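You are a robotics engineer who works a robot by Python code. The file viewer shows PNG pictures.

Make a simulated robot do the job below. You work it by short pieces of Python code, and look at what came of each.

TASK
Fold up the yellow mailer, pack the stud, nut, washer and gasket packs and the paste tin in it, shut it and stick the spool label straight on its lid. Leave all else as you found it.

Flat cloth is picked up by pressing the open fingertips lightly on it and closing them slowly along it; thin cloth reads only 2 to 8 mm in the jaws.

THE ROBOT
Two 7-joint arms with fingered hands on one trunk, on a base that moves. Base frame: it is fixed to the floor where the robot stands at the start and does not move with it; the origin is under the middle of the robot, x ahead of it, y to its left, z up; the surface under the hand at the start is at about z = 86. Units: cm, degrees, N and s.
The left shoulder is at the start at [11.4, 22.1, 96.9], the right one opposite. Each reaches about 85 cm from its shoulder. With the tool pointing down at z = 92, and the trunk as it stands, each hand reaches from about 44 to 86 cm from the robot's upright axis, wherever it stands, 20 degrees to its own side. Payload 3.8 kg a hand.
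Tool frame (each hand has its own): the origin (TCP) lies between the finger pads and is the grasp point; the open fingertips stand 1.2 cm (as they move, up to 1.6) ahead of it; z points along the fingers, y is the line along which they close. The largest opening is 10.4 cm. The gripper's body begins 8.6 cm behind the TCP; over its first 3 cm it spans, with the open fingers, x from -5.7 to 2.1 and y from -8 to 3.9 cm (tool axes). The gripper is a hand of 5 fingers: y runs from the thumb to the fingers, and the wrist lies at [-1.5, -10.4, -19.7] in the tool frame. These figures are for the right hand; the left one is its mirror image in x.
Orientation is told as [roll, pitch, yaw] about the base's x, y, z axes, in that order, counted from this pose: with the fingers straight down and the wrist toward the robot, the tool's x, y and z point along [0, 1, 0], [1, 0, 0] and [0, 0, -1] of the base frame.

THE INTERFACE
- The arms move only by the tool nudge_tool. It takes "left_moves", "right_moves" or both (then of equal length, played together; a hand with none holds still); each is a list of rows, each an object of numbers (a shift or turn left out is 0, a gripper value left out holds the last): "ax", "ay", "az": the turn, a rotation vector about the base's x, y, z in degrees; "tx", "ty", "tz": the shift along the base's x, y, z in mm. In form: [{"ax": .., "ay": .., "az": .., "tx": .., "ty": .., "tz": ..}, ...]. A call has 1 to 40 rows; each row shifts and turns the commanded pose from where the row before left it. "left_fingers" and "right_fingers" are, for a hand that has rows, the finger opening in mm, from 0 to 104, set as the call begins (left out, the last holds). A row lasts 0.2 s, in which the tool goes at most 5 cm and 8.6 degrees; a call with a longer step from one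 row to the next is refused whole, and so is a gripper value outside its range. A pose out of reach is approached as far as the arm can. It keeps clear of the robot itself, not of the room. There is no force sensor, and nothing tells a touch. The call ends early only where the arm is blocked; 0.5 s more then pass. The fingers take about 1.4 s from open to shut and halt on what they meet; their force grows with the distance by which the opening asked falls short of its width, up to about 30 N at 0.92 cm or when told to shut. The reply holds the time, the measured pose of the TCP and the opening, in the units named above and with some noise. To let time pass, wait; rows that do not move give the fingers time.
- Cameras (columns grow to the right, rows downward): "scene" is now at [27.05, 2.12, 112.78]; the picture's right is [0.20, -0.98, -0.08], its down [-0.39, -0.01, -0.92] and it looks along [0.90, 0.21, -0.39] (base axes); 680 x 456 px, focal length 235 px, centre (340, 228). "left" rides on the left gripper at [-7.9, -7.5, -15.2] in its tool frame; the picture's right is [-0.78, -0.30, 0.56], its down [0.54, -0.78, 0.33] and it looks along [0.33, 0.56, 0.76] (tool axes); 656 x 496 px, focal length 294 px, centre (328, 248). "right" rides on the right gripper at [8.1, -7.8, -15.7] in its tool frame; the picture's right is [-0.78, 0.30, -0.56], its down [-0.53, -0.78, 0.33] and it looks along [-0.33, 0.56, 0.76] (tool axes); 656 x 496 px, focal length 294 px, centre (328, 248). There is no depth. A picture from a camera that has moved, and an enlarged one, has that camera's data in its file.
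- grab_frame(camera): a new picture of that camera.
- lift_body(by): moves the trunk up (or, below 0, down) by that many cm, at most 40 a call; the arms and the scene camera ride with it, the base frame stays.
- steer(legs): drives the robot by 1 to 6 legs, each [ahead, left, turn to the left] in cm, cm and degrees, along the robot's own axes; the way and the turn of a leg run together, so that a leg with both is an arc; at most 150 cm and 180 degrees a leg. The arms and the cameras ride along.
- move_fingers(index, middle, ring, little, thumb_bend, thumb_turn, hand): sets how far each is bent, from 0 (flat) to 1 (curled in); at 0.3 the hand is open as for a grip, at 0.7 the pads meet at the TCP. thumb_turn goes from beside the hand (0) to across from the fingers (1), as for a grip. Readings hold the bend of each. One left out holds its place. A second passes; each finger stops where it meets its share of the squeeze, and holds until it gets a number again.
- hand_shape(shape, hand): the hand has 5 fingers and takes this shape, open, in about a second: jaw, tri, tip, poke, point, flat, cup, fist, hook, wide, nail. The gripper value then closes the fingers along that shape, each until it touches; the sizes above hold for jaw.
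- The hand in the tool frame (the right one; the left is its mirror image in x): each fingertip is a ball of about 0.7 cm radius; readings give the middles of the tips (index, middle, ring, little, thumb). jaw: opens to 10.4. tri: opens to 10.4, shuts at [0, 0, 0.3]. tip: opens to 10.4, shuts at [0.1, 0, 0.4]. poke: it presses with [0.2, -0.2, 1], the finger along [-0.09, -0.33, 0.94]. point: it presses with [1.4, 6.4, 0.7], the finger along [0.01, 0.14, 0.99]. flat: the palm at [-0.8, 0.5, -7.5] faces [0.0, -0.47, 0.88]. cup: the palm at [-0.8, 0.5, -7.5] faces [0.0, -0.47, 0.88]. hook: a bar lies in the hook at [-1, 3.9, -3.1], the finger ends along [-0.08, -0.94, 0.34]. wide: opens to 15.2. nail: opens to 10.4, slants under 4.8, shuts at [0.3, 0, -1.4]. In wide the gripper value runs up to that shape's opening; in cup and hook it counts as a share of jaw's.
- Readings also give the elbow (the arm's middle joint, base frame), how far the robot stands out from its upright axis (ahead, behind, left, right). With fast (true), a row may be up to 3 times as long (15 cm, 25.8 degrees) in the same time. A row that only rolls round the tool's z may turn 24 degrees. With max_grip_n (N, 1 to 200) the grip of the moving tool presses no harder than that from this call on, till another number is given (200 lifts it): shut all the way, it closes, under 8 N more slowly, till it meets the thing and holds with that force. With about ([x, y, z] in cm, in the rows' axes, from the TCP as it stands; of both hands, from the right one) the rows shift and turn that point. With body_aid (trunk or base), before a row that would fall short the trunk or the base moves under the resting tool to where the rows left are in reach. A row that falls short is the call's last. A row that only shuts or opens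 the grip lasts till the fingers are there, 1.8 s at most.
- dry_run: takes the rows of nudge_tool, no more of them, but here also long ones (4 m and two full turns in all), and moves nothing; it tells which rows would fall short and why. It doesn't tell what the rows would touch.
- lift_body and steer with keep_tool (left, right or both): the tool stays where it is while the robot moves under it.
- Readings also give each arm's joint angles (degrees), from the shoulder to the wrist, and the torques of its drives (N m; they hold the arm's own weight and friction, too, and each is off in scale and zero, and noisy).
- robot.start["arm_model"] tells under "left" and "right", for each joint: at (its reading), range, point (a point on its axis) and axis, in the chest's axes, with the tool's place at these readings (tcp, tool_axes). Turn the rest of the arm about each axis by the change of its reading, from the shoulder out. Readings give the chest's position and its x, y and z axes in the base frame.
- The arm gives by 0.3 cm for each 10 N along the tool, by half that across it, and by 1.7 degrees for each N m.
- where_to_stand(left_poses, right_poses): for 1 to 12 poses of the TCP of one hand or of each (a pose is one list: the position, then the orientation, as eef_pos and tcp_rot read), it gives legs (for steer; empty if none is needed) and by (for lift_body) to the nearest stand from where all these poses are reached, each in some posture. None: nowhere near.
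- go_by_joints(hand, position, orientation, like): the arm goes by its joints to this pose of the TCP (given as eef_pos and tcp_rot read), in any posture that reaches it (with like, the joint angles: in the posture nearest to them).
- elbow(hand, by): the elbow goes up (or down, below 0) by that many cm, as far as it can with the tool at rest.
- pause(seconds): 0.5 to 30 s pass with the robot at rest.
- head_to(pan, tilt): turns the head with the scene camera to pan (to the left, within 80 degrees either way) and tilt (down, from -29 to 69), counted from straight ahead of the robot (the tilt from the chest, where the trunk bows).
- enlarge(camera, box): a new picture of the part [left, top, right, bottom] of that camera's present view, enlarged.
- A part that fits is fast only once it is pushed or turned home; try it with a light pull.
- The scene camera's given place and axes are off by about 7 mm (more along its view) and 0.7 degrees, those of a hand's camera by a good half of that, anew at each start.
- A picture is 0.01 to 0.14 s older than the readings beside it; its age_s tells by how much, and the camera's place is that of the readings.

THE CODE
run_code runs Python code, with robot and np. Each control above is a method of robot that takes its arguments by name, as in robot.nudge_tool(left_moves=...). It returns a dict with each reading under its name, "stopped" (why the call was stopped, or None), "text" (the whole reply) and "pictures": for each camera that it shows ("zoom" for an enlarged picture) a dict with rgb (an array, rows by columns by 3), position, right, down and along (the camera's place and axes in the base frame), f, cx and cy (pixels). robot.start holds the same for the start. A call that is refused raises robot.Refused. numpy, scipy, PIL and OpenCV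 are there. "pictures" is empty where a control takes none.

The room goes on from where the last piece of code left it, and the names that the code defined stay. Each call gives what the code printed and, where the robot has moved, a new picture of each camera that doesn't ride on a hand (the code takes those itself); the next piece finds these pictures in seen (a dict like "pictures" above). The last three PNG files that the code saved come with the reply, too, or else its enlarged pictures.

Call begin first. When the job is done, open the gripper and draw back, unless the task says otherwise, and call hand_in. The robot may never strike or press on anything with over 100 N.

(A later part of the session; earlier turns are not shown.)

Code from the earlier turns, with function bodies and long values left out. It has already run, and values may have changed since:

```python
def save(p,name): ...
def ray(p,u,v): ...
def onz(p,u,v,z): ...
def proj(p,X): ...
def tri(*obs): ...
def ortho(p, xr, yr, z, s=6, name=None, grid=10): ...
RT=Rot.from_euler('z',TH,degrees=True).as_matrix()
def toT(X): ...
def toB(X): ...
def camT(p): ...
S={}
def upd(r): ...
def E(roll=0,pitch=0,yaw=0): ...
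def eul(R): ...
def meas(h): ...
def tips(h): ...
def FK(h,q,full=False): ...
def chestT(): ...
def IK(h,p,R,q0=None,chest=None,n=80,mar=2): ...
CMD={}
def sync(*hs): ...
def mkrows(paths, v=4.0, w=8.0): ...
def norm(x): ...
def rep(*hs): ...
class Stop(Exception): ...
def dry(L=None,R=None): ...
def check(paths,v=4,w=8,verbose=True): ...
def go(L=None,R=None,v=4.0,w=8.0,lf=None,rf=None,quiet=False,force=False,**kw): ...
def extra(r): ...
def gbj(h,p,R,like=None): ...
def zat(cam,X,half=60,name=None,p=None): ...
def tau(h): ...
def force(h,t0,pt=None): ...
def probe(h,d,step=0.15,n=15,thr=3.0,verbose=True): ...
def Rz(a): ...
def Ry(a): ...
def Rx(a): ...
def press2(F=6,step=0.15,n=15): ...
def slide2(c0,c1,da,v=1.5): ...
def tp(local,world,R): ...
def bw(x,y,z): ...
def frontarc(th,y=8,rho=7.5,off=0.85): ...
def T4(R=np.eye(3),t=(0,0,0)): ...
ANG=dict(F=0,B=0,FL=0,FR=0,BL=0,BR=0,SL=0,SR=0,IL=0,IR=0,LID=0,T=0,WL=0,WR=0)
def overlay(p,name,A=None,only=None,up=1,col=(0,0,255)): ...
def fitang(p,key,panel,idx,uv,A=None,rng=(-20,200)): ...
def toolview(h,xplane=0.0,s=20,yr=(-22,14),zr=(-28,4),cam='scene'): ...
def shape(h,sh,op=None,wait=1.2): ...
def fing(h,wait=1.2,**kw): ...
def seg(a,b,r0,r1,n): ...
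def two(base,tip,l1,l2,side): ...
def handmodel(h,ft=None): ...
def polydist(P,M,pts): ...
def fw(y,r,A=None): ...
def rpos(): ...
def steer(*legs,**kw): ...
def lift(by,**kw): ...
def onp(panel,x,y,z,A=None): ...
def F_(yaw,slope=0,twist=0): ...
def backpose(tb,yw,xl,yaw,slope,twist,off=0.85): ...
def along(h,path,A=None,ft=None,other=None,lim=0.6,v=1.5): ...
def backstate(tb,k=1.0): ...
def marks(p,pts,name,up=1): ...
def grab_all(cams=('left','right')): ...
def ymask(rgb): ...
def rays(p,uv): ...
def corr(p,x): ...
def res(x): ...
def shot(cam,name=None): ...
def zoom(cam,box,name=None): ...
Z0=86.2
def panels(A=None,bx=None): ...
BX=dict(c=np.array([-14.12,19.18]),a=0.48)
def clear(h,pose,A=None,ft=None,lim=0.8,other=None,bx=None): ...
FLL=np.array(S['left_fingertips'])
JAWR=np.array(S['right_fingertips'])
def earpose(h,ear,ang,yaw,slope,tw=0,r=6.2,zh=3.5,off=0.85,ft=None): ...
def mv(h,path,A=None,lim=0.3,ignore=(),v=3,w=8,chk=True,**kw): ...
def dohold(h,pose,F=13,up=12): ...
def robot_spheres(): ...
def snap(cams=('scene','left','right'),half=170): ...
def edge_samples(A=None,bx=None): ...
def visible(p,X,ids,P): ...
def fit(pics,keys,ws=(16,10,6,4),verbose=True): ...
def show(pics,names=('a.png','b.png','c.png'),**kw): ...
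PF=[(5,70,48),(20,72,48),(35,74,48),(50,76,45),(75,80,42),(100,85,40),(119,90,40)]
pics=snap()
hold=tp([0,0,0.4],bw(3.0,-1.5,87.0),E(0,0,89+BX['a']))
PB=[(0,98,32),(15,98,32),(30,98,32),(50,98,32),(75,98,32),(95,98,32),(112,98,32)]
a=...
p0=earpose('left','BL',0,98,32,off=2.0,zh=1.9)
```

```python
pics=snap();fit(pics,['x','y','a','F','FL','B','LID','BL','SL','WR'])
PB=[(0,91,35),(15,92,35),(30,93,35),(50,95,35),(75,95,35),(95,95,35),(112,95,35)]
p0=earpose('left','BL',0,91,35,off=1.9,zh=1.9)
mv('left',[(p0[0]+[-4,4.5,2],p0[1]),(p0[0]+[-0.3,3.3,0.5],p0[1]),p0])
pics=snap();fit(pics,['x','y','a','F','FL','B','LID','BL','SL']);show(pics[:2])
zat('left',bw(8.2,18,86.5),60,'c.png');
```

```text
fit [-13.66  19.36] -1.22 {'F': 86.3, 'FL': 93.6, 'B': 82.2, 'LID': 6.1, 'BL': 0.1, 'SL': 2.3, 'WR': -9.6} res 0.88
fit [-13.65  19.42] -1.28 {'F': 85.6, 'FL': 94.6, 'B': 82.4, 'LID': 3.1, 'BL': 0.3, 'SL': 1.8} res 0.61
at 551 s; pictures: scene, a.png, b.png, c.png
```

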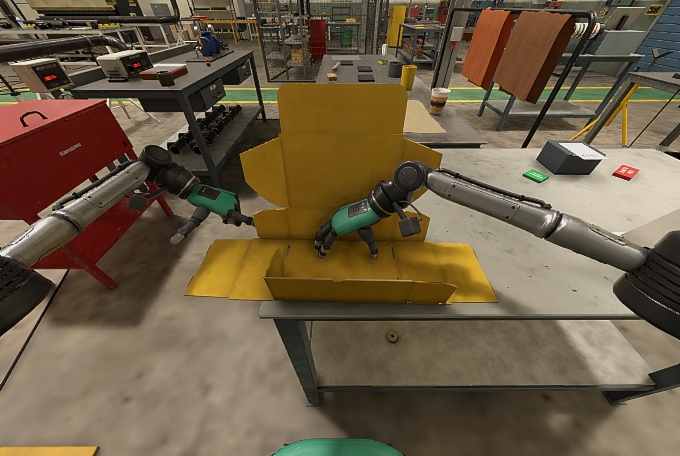

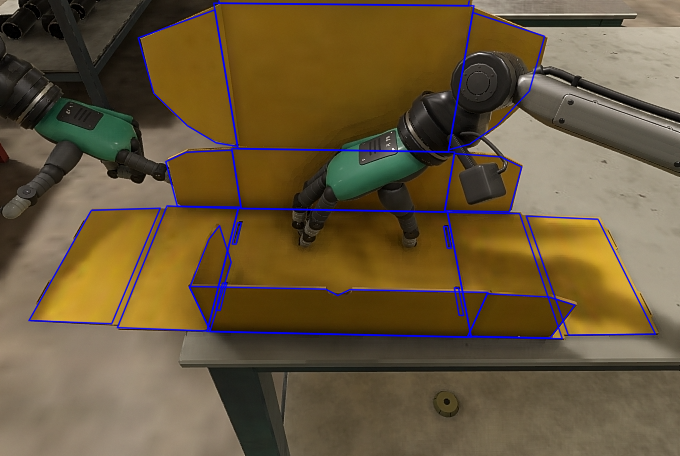

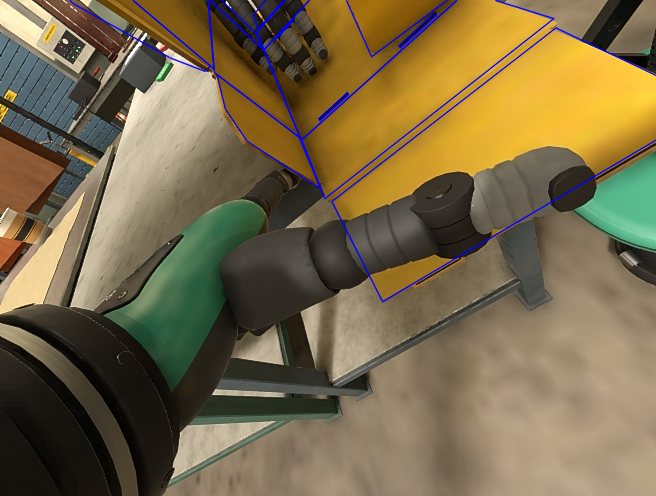

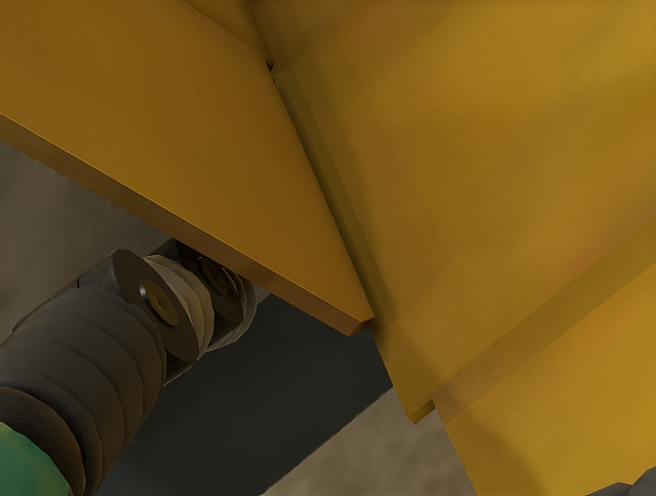

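```python
def foldear(h,ear,PP,zh=1.7):
    for a,yw,sl in PP:
        go(**{h[0].upper():earpose(h,ear,a,yw,sl,zh=zh)},v=1,w=5,quiet=True)
    ANG[ear]=a
ANG['B']=84
foldear('left','BL',PB[:3]);pics=snap();fit(pics,['x','y','a','B','LID','BL'])
if abs(ANG['BL']-30)<8 and ANG['B']<92:
    foldear('left','BL',PB[3:]);ANG['BL']+=5;pics=snap();fit(pics,['x','y','a','B','LID','BL']);show(pics[:1],['c.png'])
    go(L=[earpose('left','BL',95,95,35,zh=1.9),earpose('left','BL',72,92,35,zh=2.0,off=1.5)],v=1,w=5,quiet=True)
    go(L=(CMD['left'][0]+[-2,6,3],None),v=2,quiet=True)
    ANG['BL']=85;pics=snap();fit(pics,['x','y','a','F','FL','B','LID','BL'])
show(pics[:2])
```

```text
fit [-13.64  19.34] -1.23 {'B': 81.8, 'LID': 7.1, 'BL': 34.7} res 0.7
fit [-13.51  19.31] -1.62 {'B': 78.7, 'LID': 3.1, 'BL': 108.0} res 0.96
fit [-13.54  19.45] -1.67 {'F': 85.7, 'FL': 95.1, 'B': 77.8, 'LID': 2.3, 'BL': 101.2} res 0.97
at 567 s; pictures: scene, c.png, a.png, b.png
```

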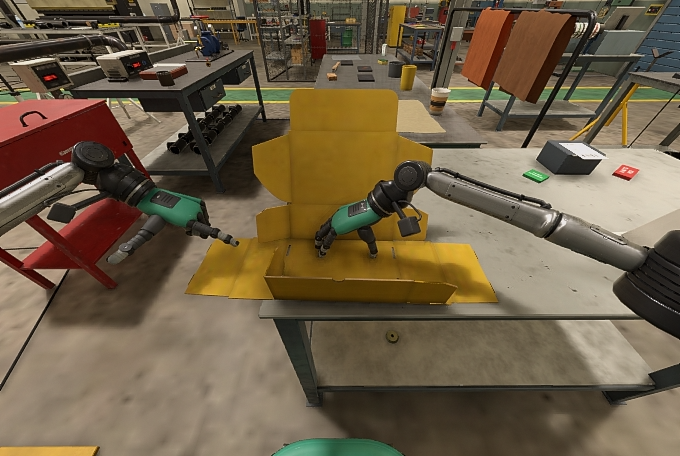

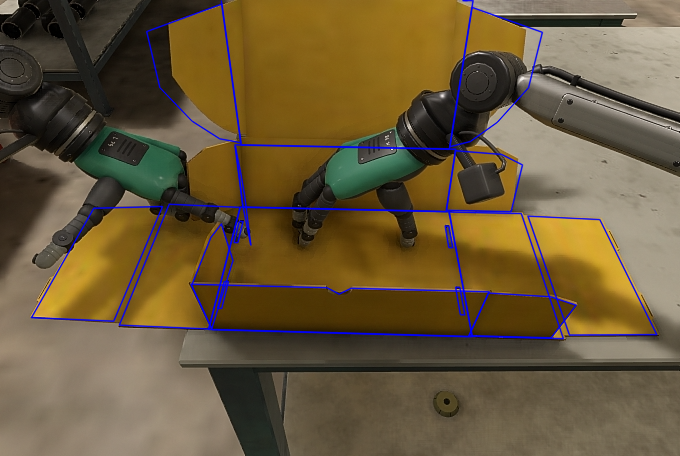

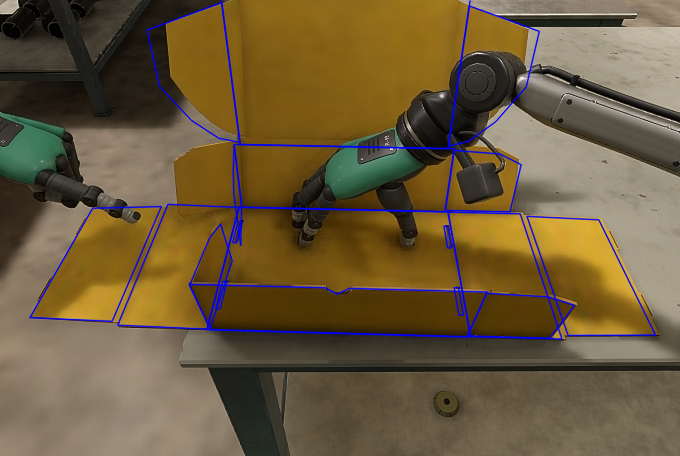

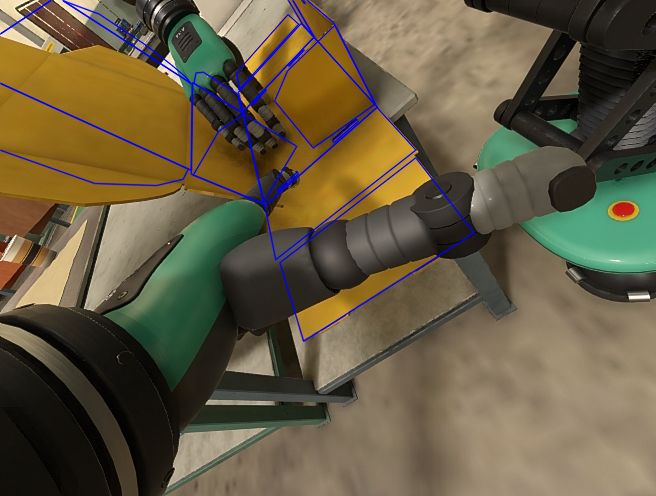

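```python
import os,glob
fs=sorted(glob.glob('*.png'),key=os.path.getmtime);print(fs[-22:])
ANG.update(B=62,LID=-4,BL=18)
pics=snap(half=220);fit(pics,['x','y','a','F','FL','B','LID','BL','T']);show(pics)
```

```text
['c.png', 'a.png', 'b.png']
fit [-13.51  19.46] -1.6 {'F': 85.8, 'FL': 95.0, 'B': 64.5, 'LID': 8.6, 'BL': 35.8, 'T': -53.1} res 0.81
at 569 s; pictures: a.png, b.png, c.png
```

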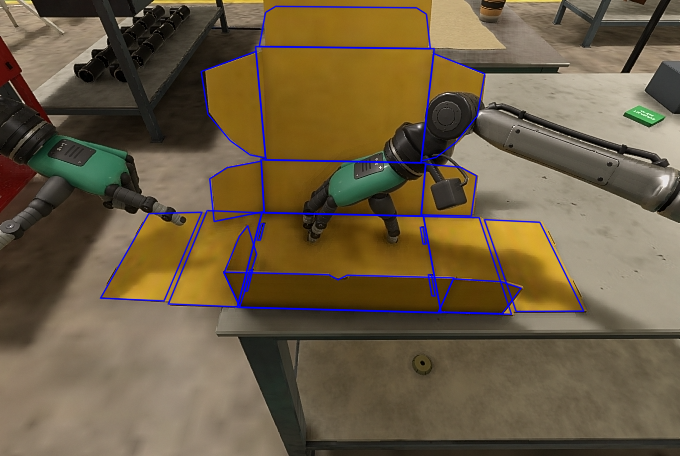

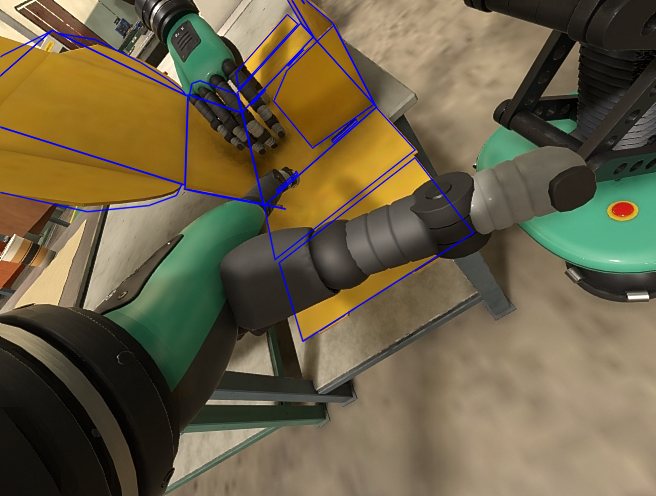

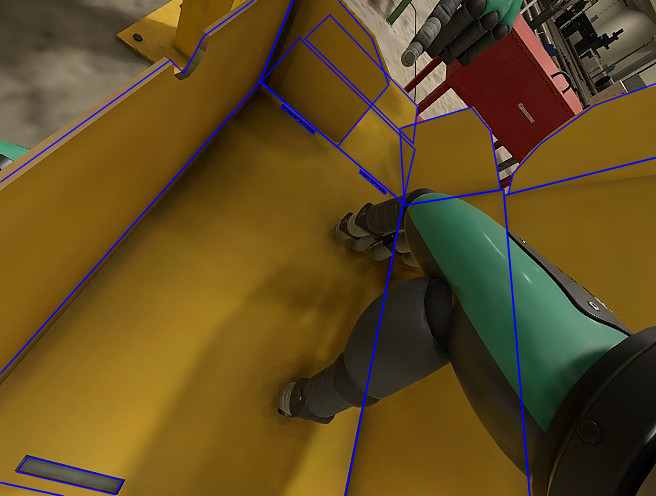

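```python
ANG.update(T=0,LID=0,B=66)
mv('left',[([-16,54,104],F_(-75,20))],ignore=('idx',))
def snap(cams=('scene','left','right'),half=170,full=False):
    out=[];sp=robot_spheres()
    for c in cams:
        p=shot(c)
        if c=='scene' and not full: p=zat('scene',bw(0,0,97),half,None,p)
        p['sp']=sp;p['cam']=c;out.append(p)
    return out
pics=snap(half=200);fit(pics,['x','y','a','F','FL','B','LID','BL','WL','WR','T']);show(pics)
```

```text
fit [-13.49  19.33] -1.72 {'F': 85.3, 'FL': 93.7, 'B': 63.5, 'LID': 1.0, 'BL': 38.7, 'WL': 18.0, 'WR': 2.7, 'T': -1.0} res 0.49
at 573 s; pictures: scene, a.png, b.png, c.png
```

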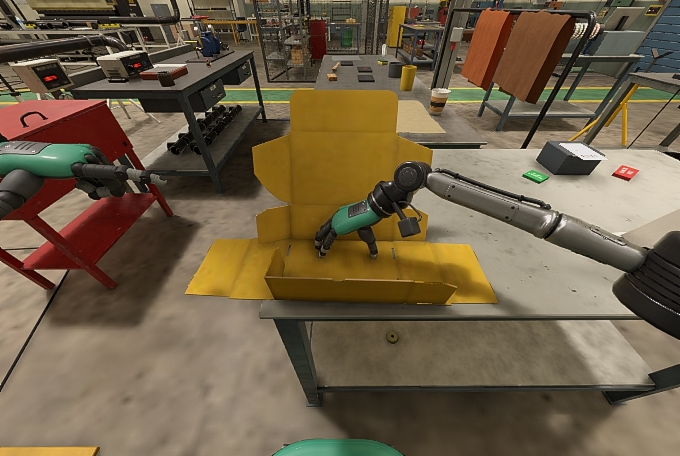

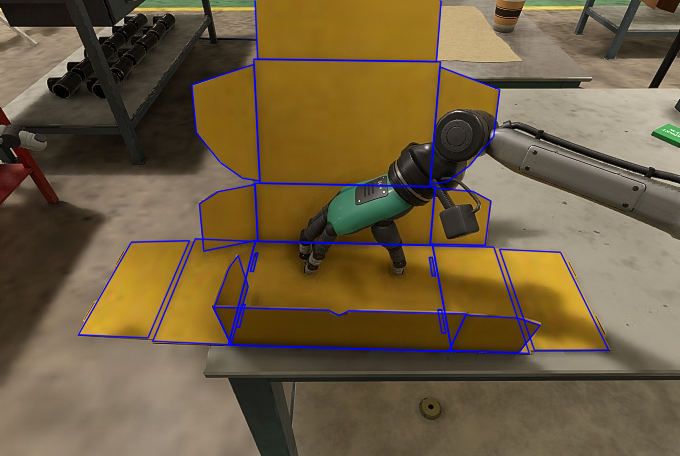

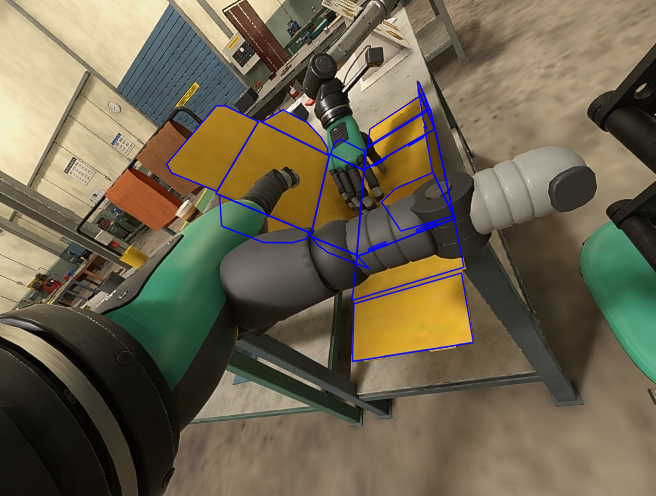

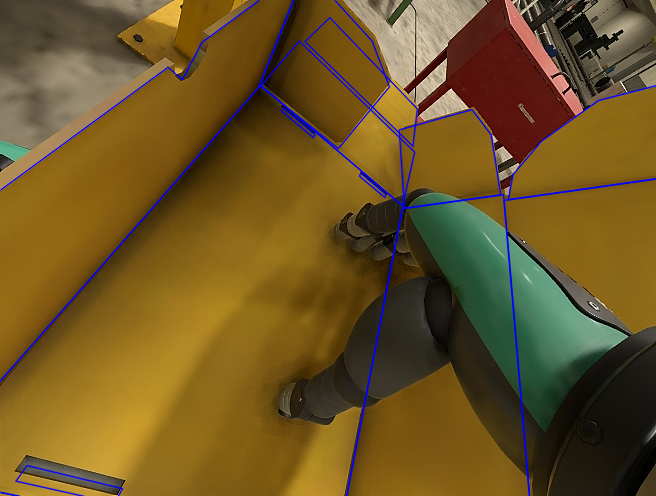

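```python
LOG=[]
def upd(r):
    for k,v in r.items():
        if k not in('pictures','text'): S[k]=v
    LOG.append({k:v for k,v in r.items() if k not in('pictures','text')})
    return r
sv=dict(ANG);ANG.update(B=81.8,LID=0)
for a,yw,sl in PB: print(a,clear('left',earpose('left','BL',a,yw,sl,zh=1.7),{'BL':a},other=CMD['right'],lim=2.5))
print(clear('right',meas('right'),lim=1.5))
ANG.update(sv)
```

```text
0 {'BL:idx': -0.2, 'BL:idxT': -0.0, 'SL:idxT': 0.9, 'SL:idx': 1.6}
15 {'BL:idxT': 0.0, 'BL:idx': 0.1, 'SL:idxT': 0.8, 'SL:idx': 1.5}
30 {'BL:idxT': -0.0, 'BL:idx': 0.2, 'SL:idxT': 1.0, 'SL:idx': 1.8, 'IL:mid': 1.8}
50 {'BL:idxT': 0.0, 'BL:idx': 0.4, 'SL:idxT': 1.3, 'IL:mid': 1.7, 'SL:idx': 2.1, 'table:idxT': 2.1, 'IL:ring': 2.2}
75 {'BL:idxT': -0.0, 'BL:idx': 0.6, 'SL:idxT': 1.6, 'IL:mid': 1.9, 'table:idxT': 2.0, 'SL:mid': 2.1, 'IL:ring': 2.2, 'base:idxT': 2.4, 'SL:idx': 2.4, 'SL:ring': 2.5}
95 {'BL:idxT': 0.0, 'BL:idx': 0.6, 'base:idxT': 1.7, 'SL:idxT': 1.7, 'SL:mid': 1.9, 'IL:mid': 1.9, 'table:idxT': 2.0, 'FL:idxT': 2.2, 'SL:ring': 2.3, 'IL:ring': 2.3}
112 {'BL:idxT': 0.0, 'BL:idx': 0.6, 'base:idxT': 1.7, 'SL:mid': 1.8, 'table:idxT': 2.0, 'IL:mid': 2.1, 'SL:idxT': 2.3, 'SL:ring': 2.3, 'FL:idxT': 2.4, 'FL:idx': 2.4, 'IL:ring': 2.5}
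{'base:midT': 0.1, 'base:thT': 0.1, 'base:idxT': 0.1, 'base:ringT': 0.4, 'table:midT': 0.4, 'table:thT': 0.4, 'table:idxT': 0.4, 'B:litT': 0.5, 'B:lit': 0.6, 'table:ringT': 0.7, 'WR:wrist': 0.9, 'LID:palm': 1.0, 'LID:wrist': 1.0, 'base:idx': 1.1, 'base:mid': 1.1, 'LID:lit': 1.1, 'base:th': 1.2, 'B:palm': 1.3, 'table:idx': 1.4, 'table:mid': 1.4, 'base:ring': 1.5, 'table:th': 1.5}
at 573 s; pictures: none, as the robot has not moved
```

```python
def earin(h,ear,ang,yaw,slope,tw=0,r=6.3,zh=1.8,off=0.85):
    return earpose(h,ear,ang,yaw,slope,tw,r=r,zh=zh,off=-off)
for a in(39,20,0,-10): print(a,clear('left',earin('left','BL',a,55,50),{'BL':a},other=CMD['right'],lim=0.7))
p0=earin('left','BL',39,55,50,off=2.2)
print(along('left',[(p0[0]+[-2,4,8],p0[1]),p0],other=CMD['right']))
q=None
def lidpose(tb,yw,xl,yaw,slope,twist,off=1.0,lid=3):
    A=dict(B=tb,LID=lid,BL=0);return tp(FLL[0],onp('LID',xl,yw,-off,A),F_(yaw,slope,twist)),A
hold=tp(JAWR[1],bw(-2.0,-2,87.0),E(0,-2,BX['a']));print(clear('right',hold,dict(B=128,LID=3,BL=0)))
PL=[(60,10.5,3,-88,5,0),(75,10.5,3,-90,5,0),(90,10.5,3,-90,5,0),(105,10.5,3,-90,5,10),(118,10.5,3,-90,5,15),(128,10.5,3,-90,5,20)]
for pl_ in PL:
    ps,A=lidpose(*pl_);q,e=IK('left',*ps,q);print(pl_[0],q.round(0),round(e,2),clear('left',ps,A,other=hold))
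```

```text
39 {'BL:idxT': 0.0, 'BL:idx': 0.2}
20 {'BL:idxT': -0.0, 'BL:idx': 0.4}
0 {'BL:idxT': 0.0, 'BL:idx': 0.6}
-10 {'BL:idxT': 0.0, 'BL:idx': 0.6}
(13, {})
{'base:midT': -0.0, 'base:idxT': -0.0, 'base:ringT': 0.3, 'table:midT': 0.3, 'table:idxT': 0.3, 'F:palm': 0.4, 'table:ringT': 0.6}
60 [  77.   19.  -50.   15.  124.  -91. -102.] 0.04 {'WL:idx': -0.2, 'LID:idx': -0.1, 'LID:idxT': 0.1, 'WL:idxT': 0.8}
75 [ 68.  30. -48.  40. 126. -87. -93.] 0.01 {'LID:idx': 0.0, 'LID:idxT': 0.1, 'WL:idx': 0.1, 'WL:idxT': 0.8}
90 [ 62.  38. -47.  57. 127. -82. -87.] 0.01 {'LID:idxT': 0.1, 'LID:idx': 0.1, 'WL:idx': 0.1, 'WL:idxT': 0.8}
105 [ 55.  44. -44.  70. 128. -76. -94.] 0.01 {'LID:idxT': 0.1, 'LID:idx': 0.1, 'WL:idx': 0.2, 'WL:idxT': 0.8}
118 [ 50.  48. -41.  78. 129. -72. -98.] 0.0 {'LID:idxT': 0.1, 'LID:idx': 0.2, 'WL:idx': 0.2, 'WL:idxT': 0.7}
128 [  45.   50.  -40.   83.  129.  -69. -103.] 0.0 {'LID:idxT': 0.1, 'LID:idx': 0.2, 'WL:idx': 0.3, 'BL:mid': 0.6, 'WL:idxT': 0.7}
at 573 s; pictures: none, as the robot has not moved
```

```python
mv('left',[(p0[0]+[-2,4,8],p0[1]),p0])
for a in(30,15,0,-9): go(L=earin('left','BL',a,55,50),v=1,quiet=True)
go(L=(CMD['left'][0]+[-2.5,1.5,2.5],None),v=1.5,quiet=True)
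mv('left',[([-16,54,104],F_(-75,20))],ignore=('idx',),chk=False)
ANG['BL']=2
go(R=[(CMD['right'][0]+[-2,0,3],None),(CMD['right'][0]+[-4,0,14],None)],v=2,quiet=True)
pics=snap(half=200);fit(pics,['x','y','a','F','FL','B','LID','BL','WL','WR']);show(pics[:2])
hold=tp(JAWR[1],bw(-2.0,-2,87.0),E(0,-2,BX['a']))
dohold('right',hold,F=14,up=13)
```

```text
fit [-13.54  19.4 ] -1.76 {'F': 85.3, 'FL': 92.4, 'B': 63.5, 'LID': 0.7, 'BL': 1.6, 'WL': 17.2, 'WR': 1.6} res 0.49
hold True [87.05 87.11 86.36]
at 594 s; pictures: scene, a.png, b.png
```

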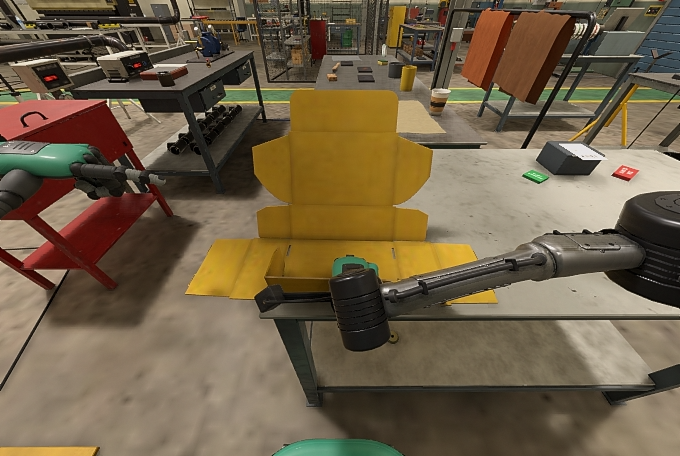

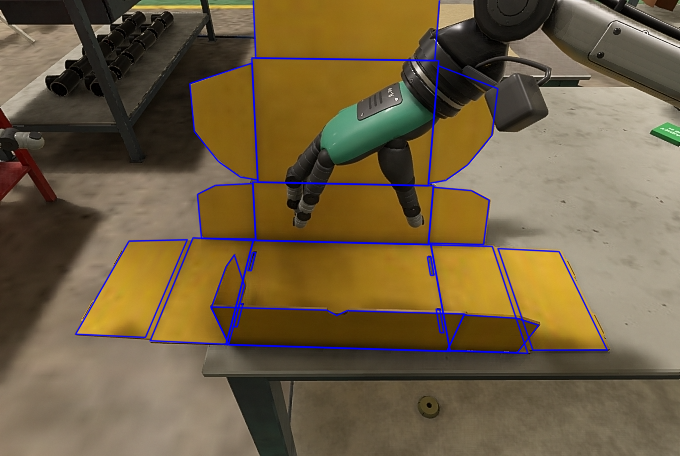

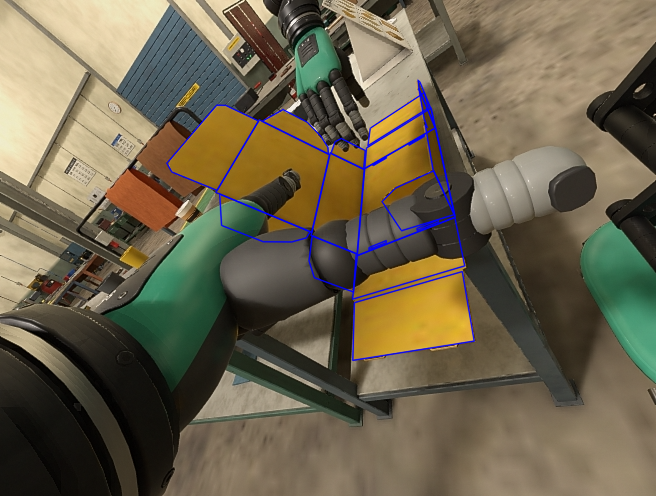

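```python
def wingpose(tb,yw,xl,yaw,slope,twist,off=1.0):
    A=dict(B=tb,LID=1,BL=1);return tp(FLL[0],onp('WL',xl,yw,-off,A),F_(yaw,slope,twist)),A
app=[wingpose(63.5,9.5,4,-70,8,-10,1.6)[0],wingpose(63.5,2.5,3.5,-72,8,-10,1.5)[0]]
mv('left',app,lim=0.15)
PL=[(75,12,3,-78,5,0),(90,10.5,3,-88,5,0),(105,10.5,3,-90,5,10),(118,10.5,3,-90,5,15),(126,10.5,3,-90,5,20)]
for pl_ in PL:
    ps,A=lidpose(*pl_);go(L=ps,v=1.2,w=5,quiet=True)
ANG.update(B=126,LID=4);pics=snap(full=True);fit(pics,['B','LID']);show(pics)
```

```text
fit [-13.54  19.4 ] -1.76 {'B': 127.8, 'LID': 3.0} res 1.0
at 604 s; pictures: scene, a.png, b.png, c.png
```

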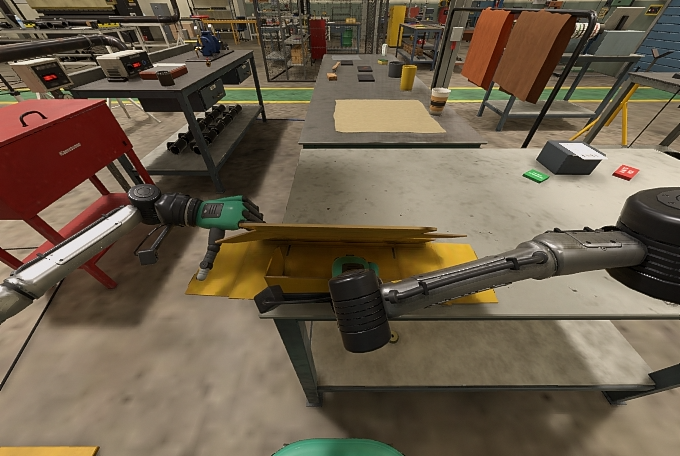

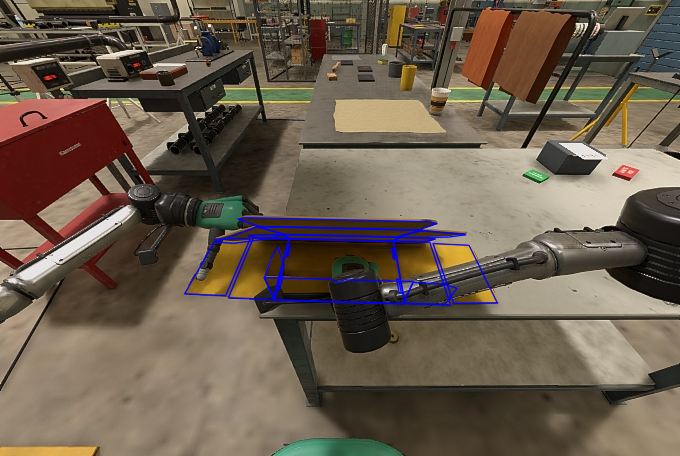

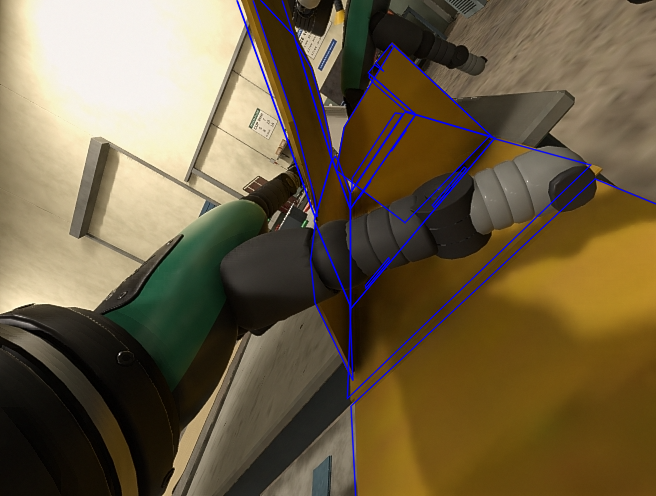

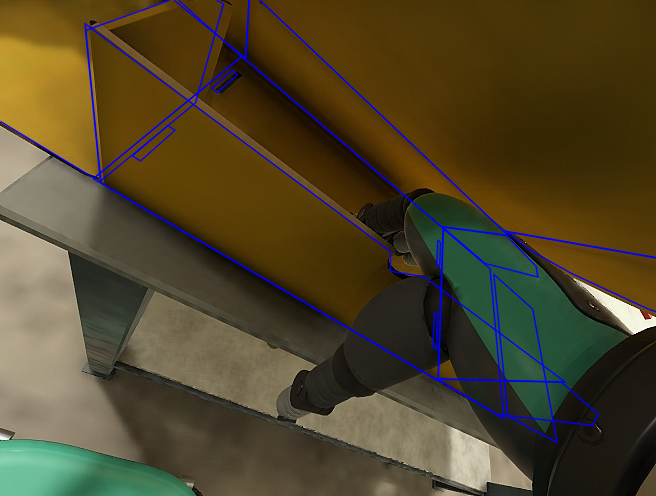

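```python
go(L=[lidpose(*p)[0] for p in[(115,10.5,3,-90,5,15),(102,10.5,3,-90,5,8),(90,11,3,-88,5,0),(80,12,3,-80,5,0)]],v=0.7,w=4,quiet=True)
go(L=[wingpose(82,9.5,4,-72,8,-5,1.5)[0],([-16,54,104],F_(-75,20))],v=2,quiet=True)
ANG.update(B=90,LID=0);pics=snap(half=200);fit(pics,['x','y','a','F','FL','B','LID','BL','WL','WR']);show(pics[:2])
```

```text
fit [-13.65  19.34] -1.88 {'F': 86.2, 'FL': 94.4, 'B': 90.2, 'LID': 3.0, 'BL': 2.9, 'WL': 14.4, 'WR': 1.2} res 0.49
at 612 s; pictures: scene, a.png, b.png
```

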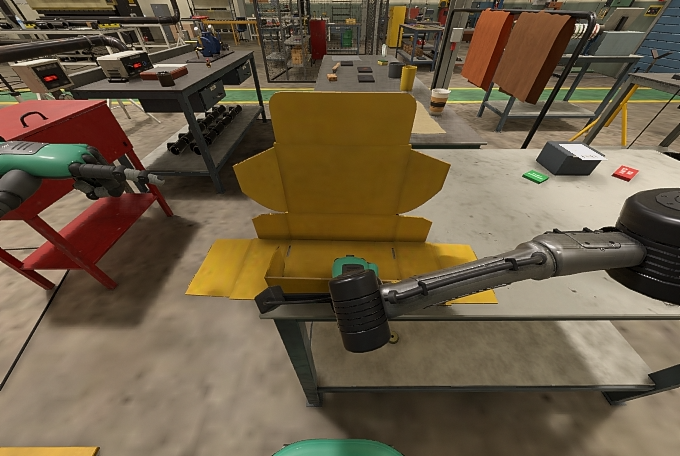

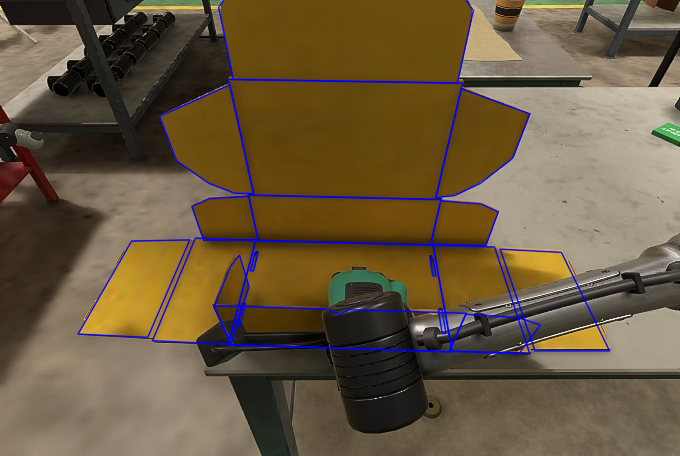

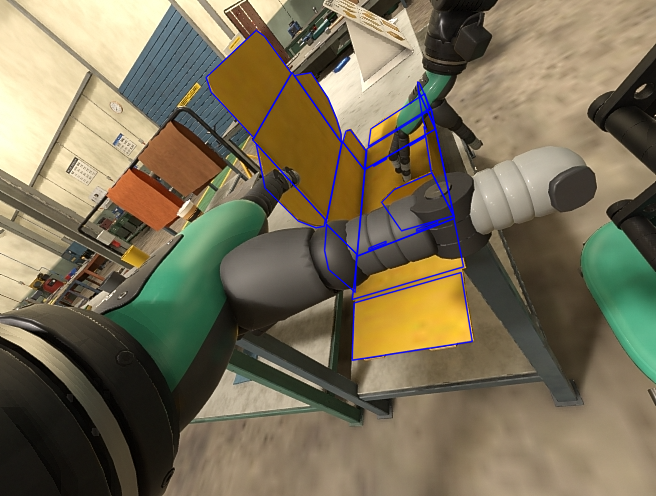

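```python
go(R=[(CMD['right'][0]+[0,0,3],None),(CMD['right'][0]+[-1,0,12],E(0,0,0))],v=2,quiet=True)
for xx in(0.6,1.0,1.4):
    hold=tp([0,0,0.4],bw(xx,-2,87.0),E(0,0,68));print(xx,{k:v for k,v in clear('right',hold).items() if k[0] in'BLW'})
hold=tp([0,0,0.4],bw(1.0,-2,87.0),E(0,0,68))
mv('right',[(hold[0]+[-4,0,13],hold[1]),(hold[0]+[-2,0,4],hold[1]),(hold[0]+[0,0,0.8],hold[1])],ignore=('base','table'),lim=0.0)
print(probe('right',[0,0,-1],0.25,12,17,verbose=False),tips('right')[[0,1,4]])
PB=[(0,89,30),(15,90,30),(35,90,30),(55,90,30),(75,90,30),(95,90,30),(112,90,30)]
for a,yw,sl in PB: print(a,clear('left',earpose('left','BL',a,yw,sl,zh=3.0,r=6),{'BL':a},other=hold,lim=1.0))
p0=earpose('left','BL',0,89,30,off=1.9,zh=3.0,r=6)
mv('left',[(p0[0]+[-4,4.5,2],p0[1]),(p0[0]+[-0.3,3.3,0.5],p0[1]),p0])
def foldear(h,ear,PP,zh=3.0,r=6):
    for a,yw,sl in PP:
        go(**{h[0].upper():earpose(h,ear,a,yw,sl,zh=zh,r=r)},v=1,w=5,quiet=True)
    ANG[ear]=a
foldear('left','BL',PB[:4]);pics=snap();fit(pics,['x','y','a','B','LID','BL']);show(pics)
```

```text
0.6 {'B:lit': 0.6, 'B:litT': 0.8}
1.0 {'B:lit': 0.2, 'B:litT': 0.4}
1.4 {'B:lit': -0.2, 'B:litT': -0.0, 'LID:lit': 0.6}
True [[-10.87  22.96  87.09]
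 [ -9.28  22.41  86.99]
 [-14.73  11.91  86.92]]
0 {'BL:idxT': 0.0, 'BL:idx': -0.0}
15 {'BL:idxT': -0.0, 'BL:idx': 0.2}
35 {'BL:idxT': -0.0, 'BL:idx': 0.4}
55 {'BL:idxT': 0.0, 'BL:idx': 0.6}
75 {'BL:idxT': 0.0, 'BL:idx': 0.7}
95 {'BL:idxT': 0.0, 'BL:idx': 0.7}
112 {'BL:idxT': 0.0, 'BL:idx': 0.6}
fit [-13.69  19.43] -1.82 {'B': 90.5, 'LID': 1.9, 'BL': 62.4} res 0.88
at 630 s; pictures: scene, a.png, b.png, c.png
```

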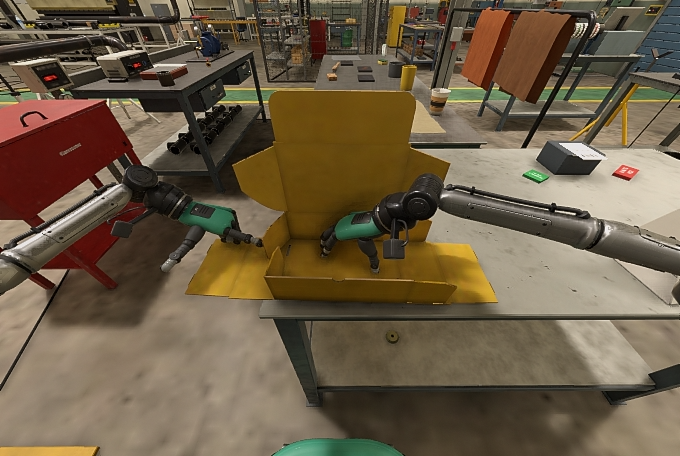

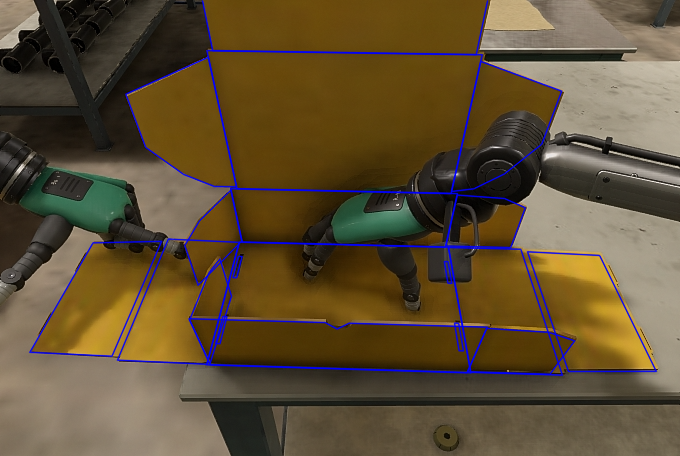

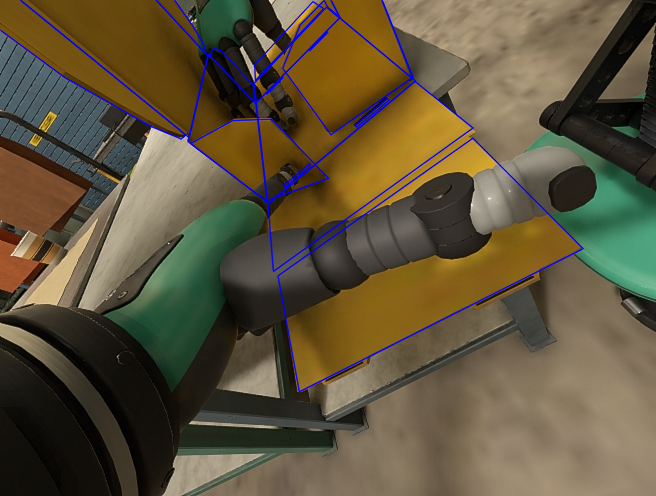

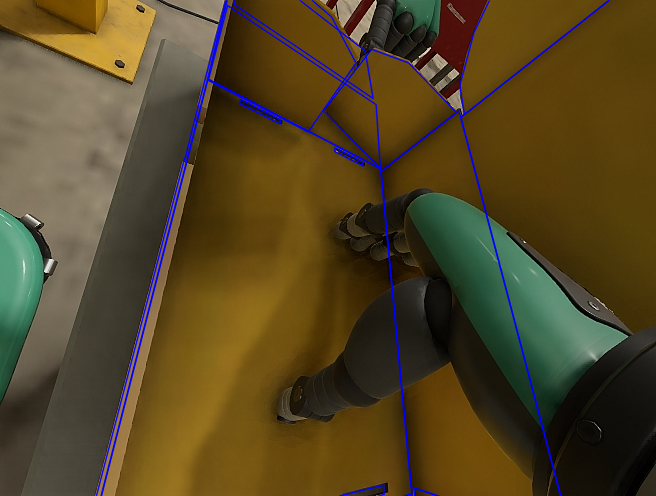

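```python
foldear('left','BL',[(70,90,32),(85,90,32)],zh=2.6);ANG['BL']+=6;pics=snap();fit(pics,['B','LID','BL'])
if ANG['B']>86:
    foldear('left','BL',[(98,90,32),(110,90,32)],zh=2.2);ANG['BL']+=6;pics=snap();fit(pics,['B','LID','BL']);show(pics[2:],['c.png'])
    go(L=[earpose('left','BL',95,90,32,zh=2.2,r=6),earpose('left','BL',70,90,32,zh=2.3,r=6,off=1.5)],v=0.8,w=5,quiet=True)
    go(L=(CMD['left'][0]+[-2,6,3],None),v=2,quiet=True)
    ANG['BL']=85;pics=snap();fit(pics,['x','y','a','F','FL','B','LID','BL'])
show(pics[:2])
```

```text
fit [-13.69  19.43] -1.82 {'B': 85.6, 'LID': 1.3, 'BL': 84.9} res 0.52
at 634 s; pictures: scene, a.png, b.png
```

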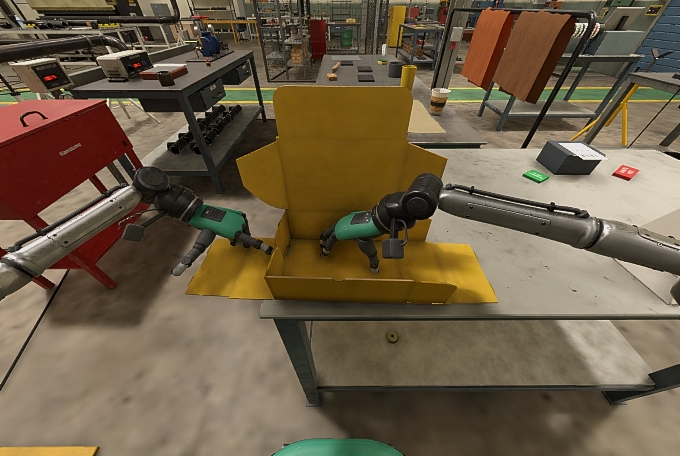

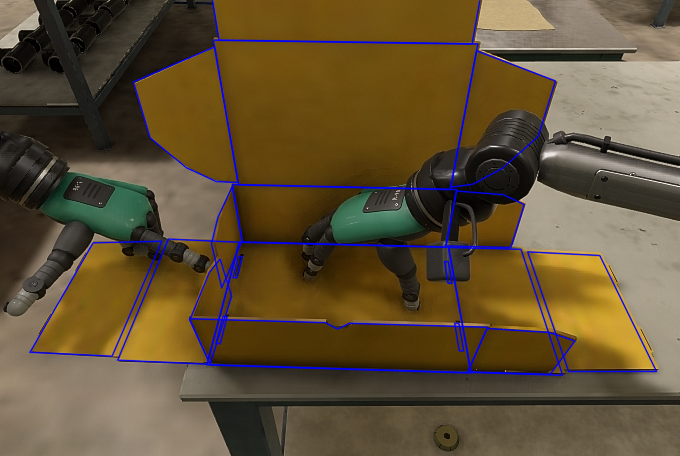

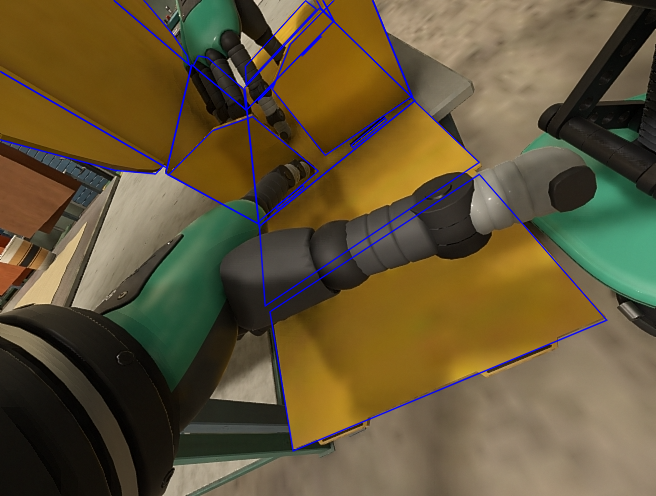

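```python
print(S['left_fingertips'][0],S['left_bend'],FLL[0],tips('left')[0],CMD['left'][0]+CMD['left'][1]@FLL[0])
for l in LOG[-12:]: print(l['t'],l['left_fingertips'][0],l['left_bend'][0])
zat('left',tips('left')[0],60,'a.png');zat('scene',tips('left')[0],50,'b.png');
```

```text
[-2.19, 9.94, -2.96] [0.0, 1.0, 1.0, 1.0, 0.0, 0.01] [-1.16  9.57 -2.55] [-11.88  33.15  89.04] [-10.38  33.36  88.54]
619.5 [-1.15, 9.6, -2.45] 0.0
620.2 [-1.15, 9.6, -2.45] 0.0
620.7 [-1.15, 9.6, -2.45] 0.0
621.1 [-1.15, 9.6, -2.45] 0.0
621.8 [-1.15, 9.6, -2.45] 0.0
624.6 [-1.15, 9.6, -2.45] 0.0
626.2 [-1.15, 9.6, -2.45] 0.0
627.1 [-1.09, 9.7, -2.48] 0.0
628.3 [-1.18, 9.81, -2.82] 0.0
629.4 [-1.22, 9.73, -2.71] 0.0
633.2 [-1.7, 9.85, -2.73] 0.0
634.2 [-2.19, 9.94, -2.96] 0.0
at 637 s; pictures: a.png, b.png
```

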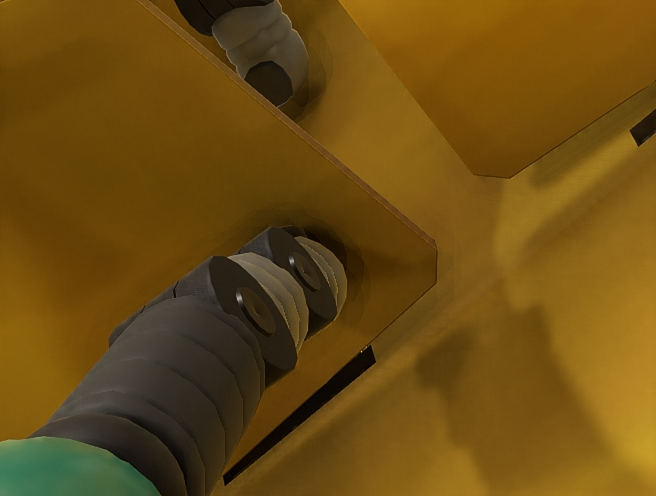

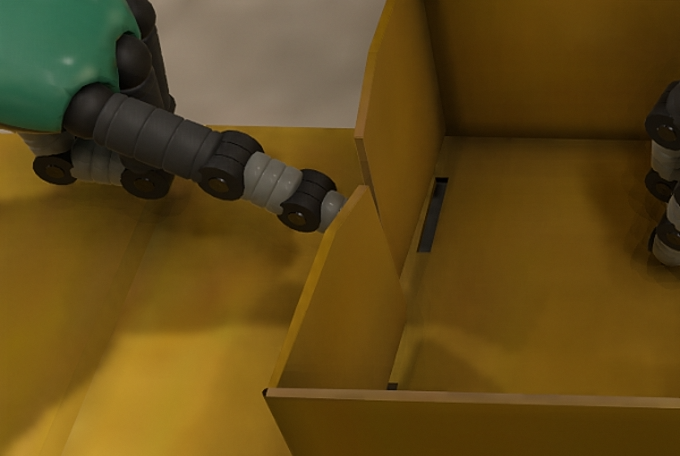

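```python
def lmeas(l,h): return toT(l[h+'_eef_pos']),RT.T@E(*l[h+'_tcp_rot'])
for l in LOG[-8:]:
    p,R=lmeas(l,'left');t=p+R@np.array(l['left_fingertips'][0]);loc=Rz(-BX['a'])@(t-np.r_[BX['c'],Z0])
    print(l['t'],loc,'r',round(np.hypot(loc[0]-8.25,loc[1]-12.4),2),eul(R).round(1),l['left_joint torques'])
rep()
print(Rz(-BX['a'])@(CMD['left'][0]+CMD['left'][1]@FLL[0]-np.r_[BX['c'],Z0]),Rz(-BX['a'])@(CMD['left'][0]+CMD['left'][1]@np.array(S['left_fingertips'][0])-np.r_[BX['c'],Z0]))
```

```text
621.8 [-2.65 26.37 23.17] r 17.72 [  0.1 -19.3 -75.1] [8.3, 7.3, 7.01, -0.53, 0.78, 0.16, 0.05]
624.6 [ 9.63 18.42  2.95] r 6.18 [  0.   -8.9 -90.9] [16.53, 3.23, 4.97, 2.92, 0.8, -0.04, 0.01]
626.2 [ 8.77 18.36  2.97] r 5.99 [  0.1  -9.  -90.9] [15.99, 2.91, 4.97, 2.55, 0.67, 0.03, 0.02]
627.1 [ 7.34 18.22  2.92] r 5.89 [  0.2  -8.7 -91.6] [15.97, 3.02, 5.39, 2.6, 0.85, -0.17, 0.01]
628.3 [ 5.22 17.77  3.31] r 6.17 [  0.2  -8.8 -91.5] [14.52, 3.32, 5.7, 2.62, 0.8, -0.19, -0.02]
629.4 [ 3.52 16.58  2.68] r 6.31 [  0.3  -8.9 -91.8] [13.84, 4.04, 6.15, 2.85, 0.98, -0.14, 0.01]
633.2 [ 2.   15.09  2.5 ] r 6.8 [  0.3  -7.  -91.9] [14.34, 3.68, 6.32, 2.62, 0.86, 0.08, 0.04]
634.2 [ 1.37 13.77  2.84] r 7.02 [  0.3  -7.2 -91.8] [13.43, 3.62, 6.05, 2.4, 0.65, 0.1, 0.01]
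left p [-9.38 42.57 84.87] eul [  0.  -7. -92.] err [-0.45  0.06  0.03] [-0.2 -0.3  0.1] open 16.41 q [ 55.  52. -49.  82. 108. -79. -76.]
right p [-12.38  17.49  87.26] eul [-1. -2. 68.] err [0.34 0.18 1.06] [ 1.4 -1.2 -0. ] open 9.47 q [ 81.  45. -85. 108.  81. -48.  -8.]
[ 2.86 14.03  2.34] [ 1.83 13.71  2.79]
at 637 s; pictures: none, as the robot has not moved
```

```python
go(L=[earpose('left','BL',65,90,32,zh=2.4,r=6.3,ft=FLL),earpose('left','BL',42,85,35,zh=2.6,r=6,off=1.5,ft=FLL)],v=0.8,w=5,quiet=True)
ANG['BL']=53;ANG['B']=89;pics=snap();fit(pics,['x','y','a','B','LID','BL']);print(S['left_fingertips'][0])
def ep(h,ear,a,yw,sl,zh=2.4,r=5.8,off=0.85): return earpose(h,ear,a,yw,sl,zh=zh,r=r,off=off,ft=FLL if h=='left' else FLR)
PB=[(50,72,55),(70,65,55),(85,58,55),(100,54,56),(112,52,58)]
for a,yw,sl in PB: print(a,clear('left',ep('left','BL',a,yw,sl),{'BL':a},other=CMD['right'],lim=1.0))
def pushear(h,ear,PP,**kw):
    for a,yw,sl in PP:
        go(**{h[0].upper():ep(h,ear,a,yw,sl,**kw)},v=1,w=5,quiet=True)
        print(a,'tip dev',np.array(S[h+'_fingertips'][0])-(FLL if h=='left' else FLR)[0],'tcp err',meas(h)[0]-CMD[h][0])
    ANG[ear]=a
go(L=ep('left','BL',42,75,55,off=1.5),v=1.5,w=5);sync('left')
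pushear('left','BL',PB[:3]);ANG['BL']+=4;pics=snap();fit(pics,['B','LID','BL']);show(pics[:2])
```

```text
fit [-13.67  19.42] -1.88 {'B': 84.2, 'LID': 2.6, 'BL': 63.0} res 0.74
[-1.12, 9.6, -2.43]
50 {'BL:idxT': 0.0, 'BL:idx': 0.1}
70 {'BL:idxT': 0.0, 'BL:idx': 0.2}
85 {'BL:idxT': 0.0, 'BL:idx': 0.3}
100 {'BL:idxT': 0.0, 'BL:idx': 0.3}
112 {'BL:idxT': 0.0, 'BL:idx': 0.3}
left p [-8.77 46.99 89.11] eul [  0.  16. -77.] err [-0.3   0.15  0.06] [ 0.2 -0.3 -0.3] open 16.9 q [ 67.  56. -56.  91.  88. -84. -48.]
50 tip dev [0.04 0.03 0.12] tcp err [-0.06 -0.03 -0.12]
70 tip dev [-0.01  0.03  0.04] tcp err [-0.14 -0.05 -0.16]
85 tip dev [-0.13  0.47 -0.36] tcp err [-0.12 -0.04 -0.24]
fit [-13.67  19.42] -1.88 {'B': 83.3, 'LID': 3.0, 'BL': 92.6} res 1.0
at 648 s; pictures: scene, a.png, b.png
```

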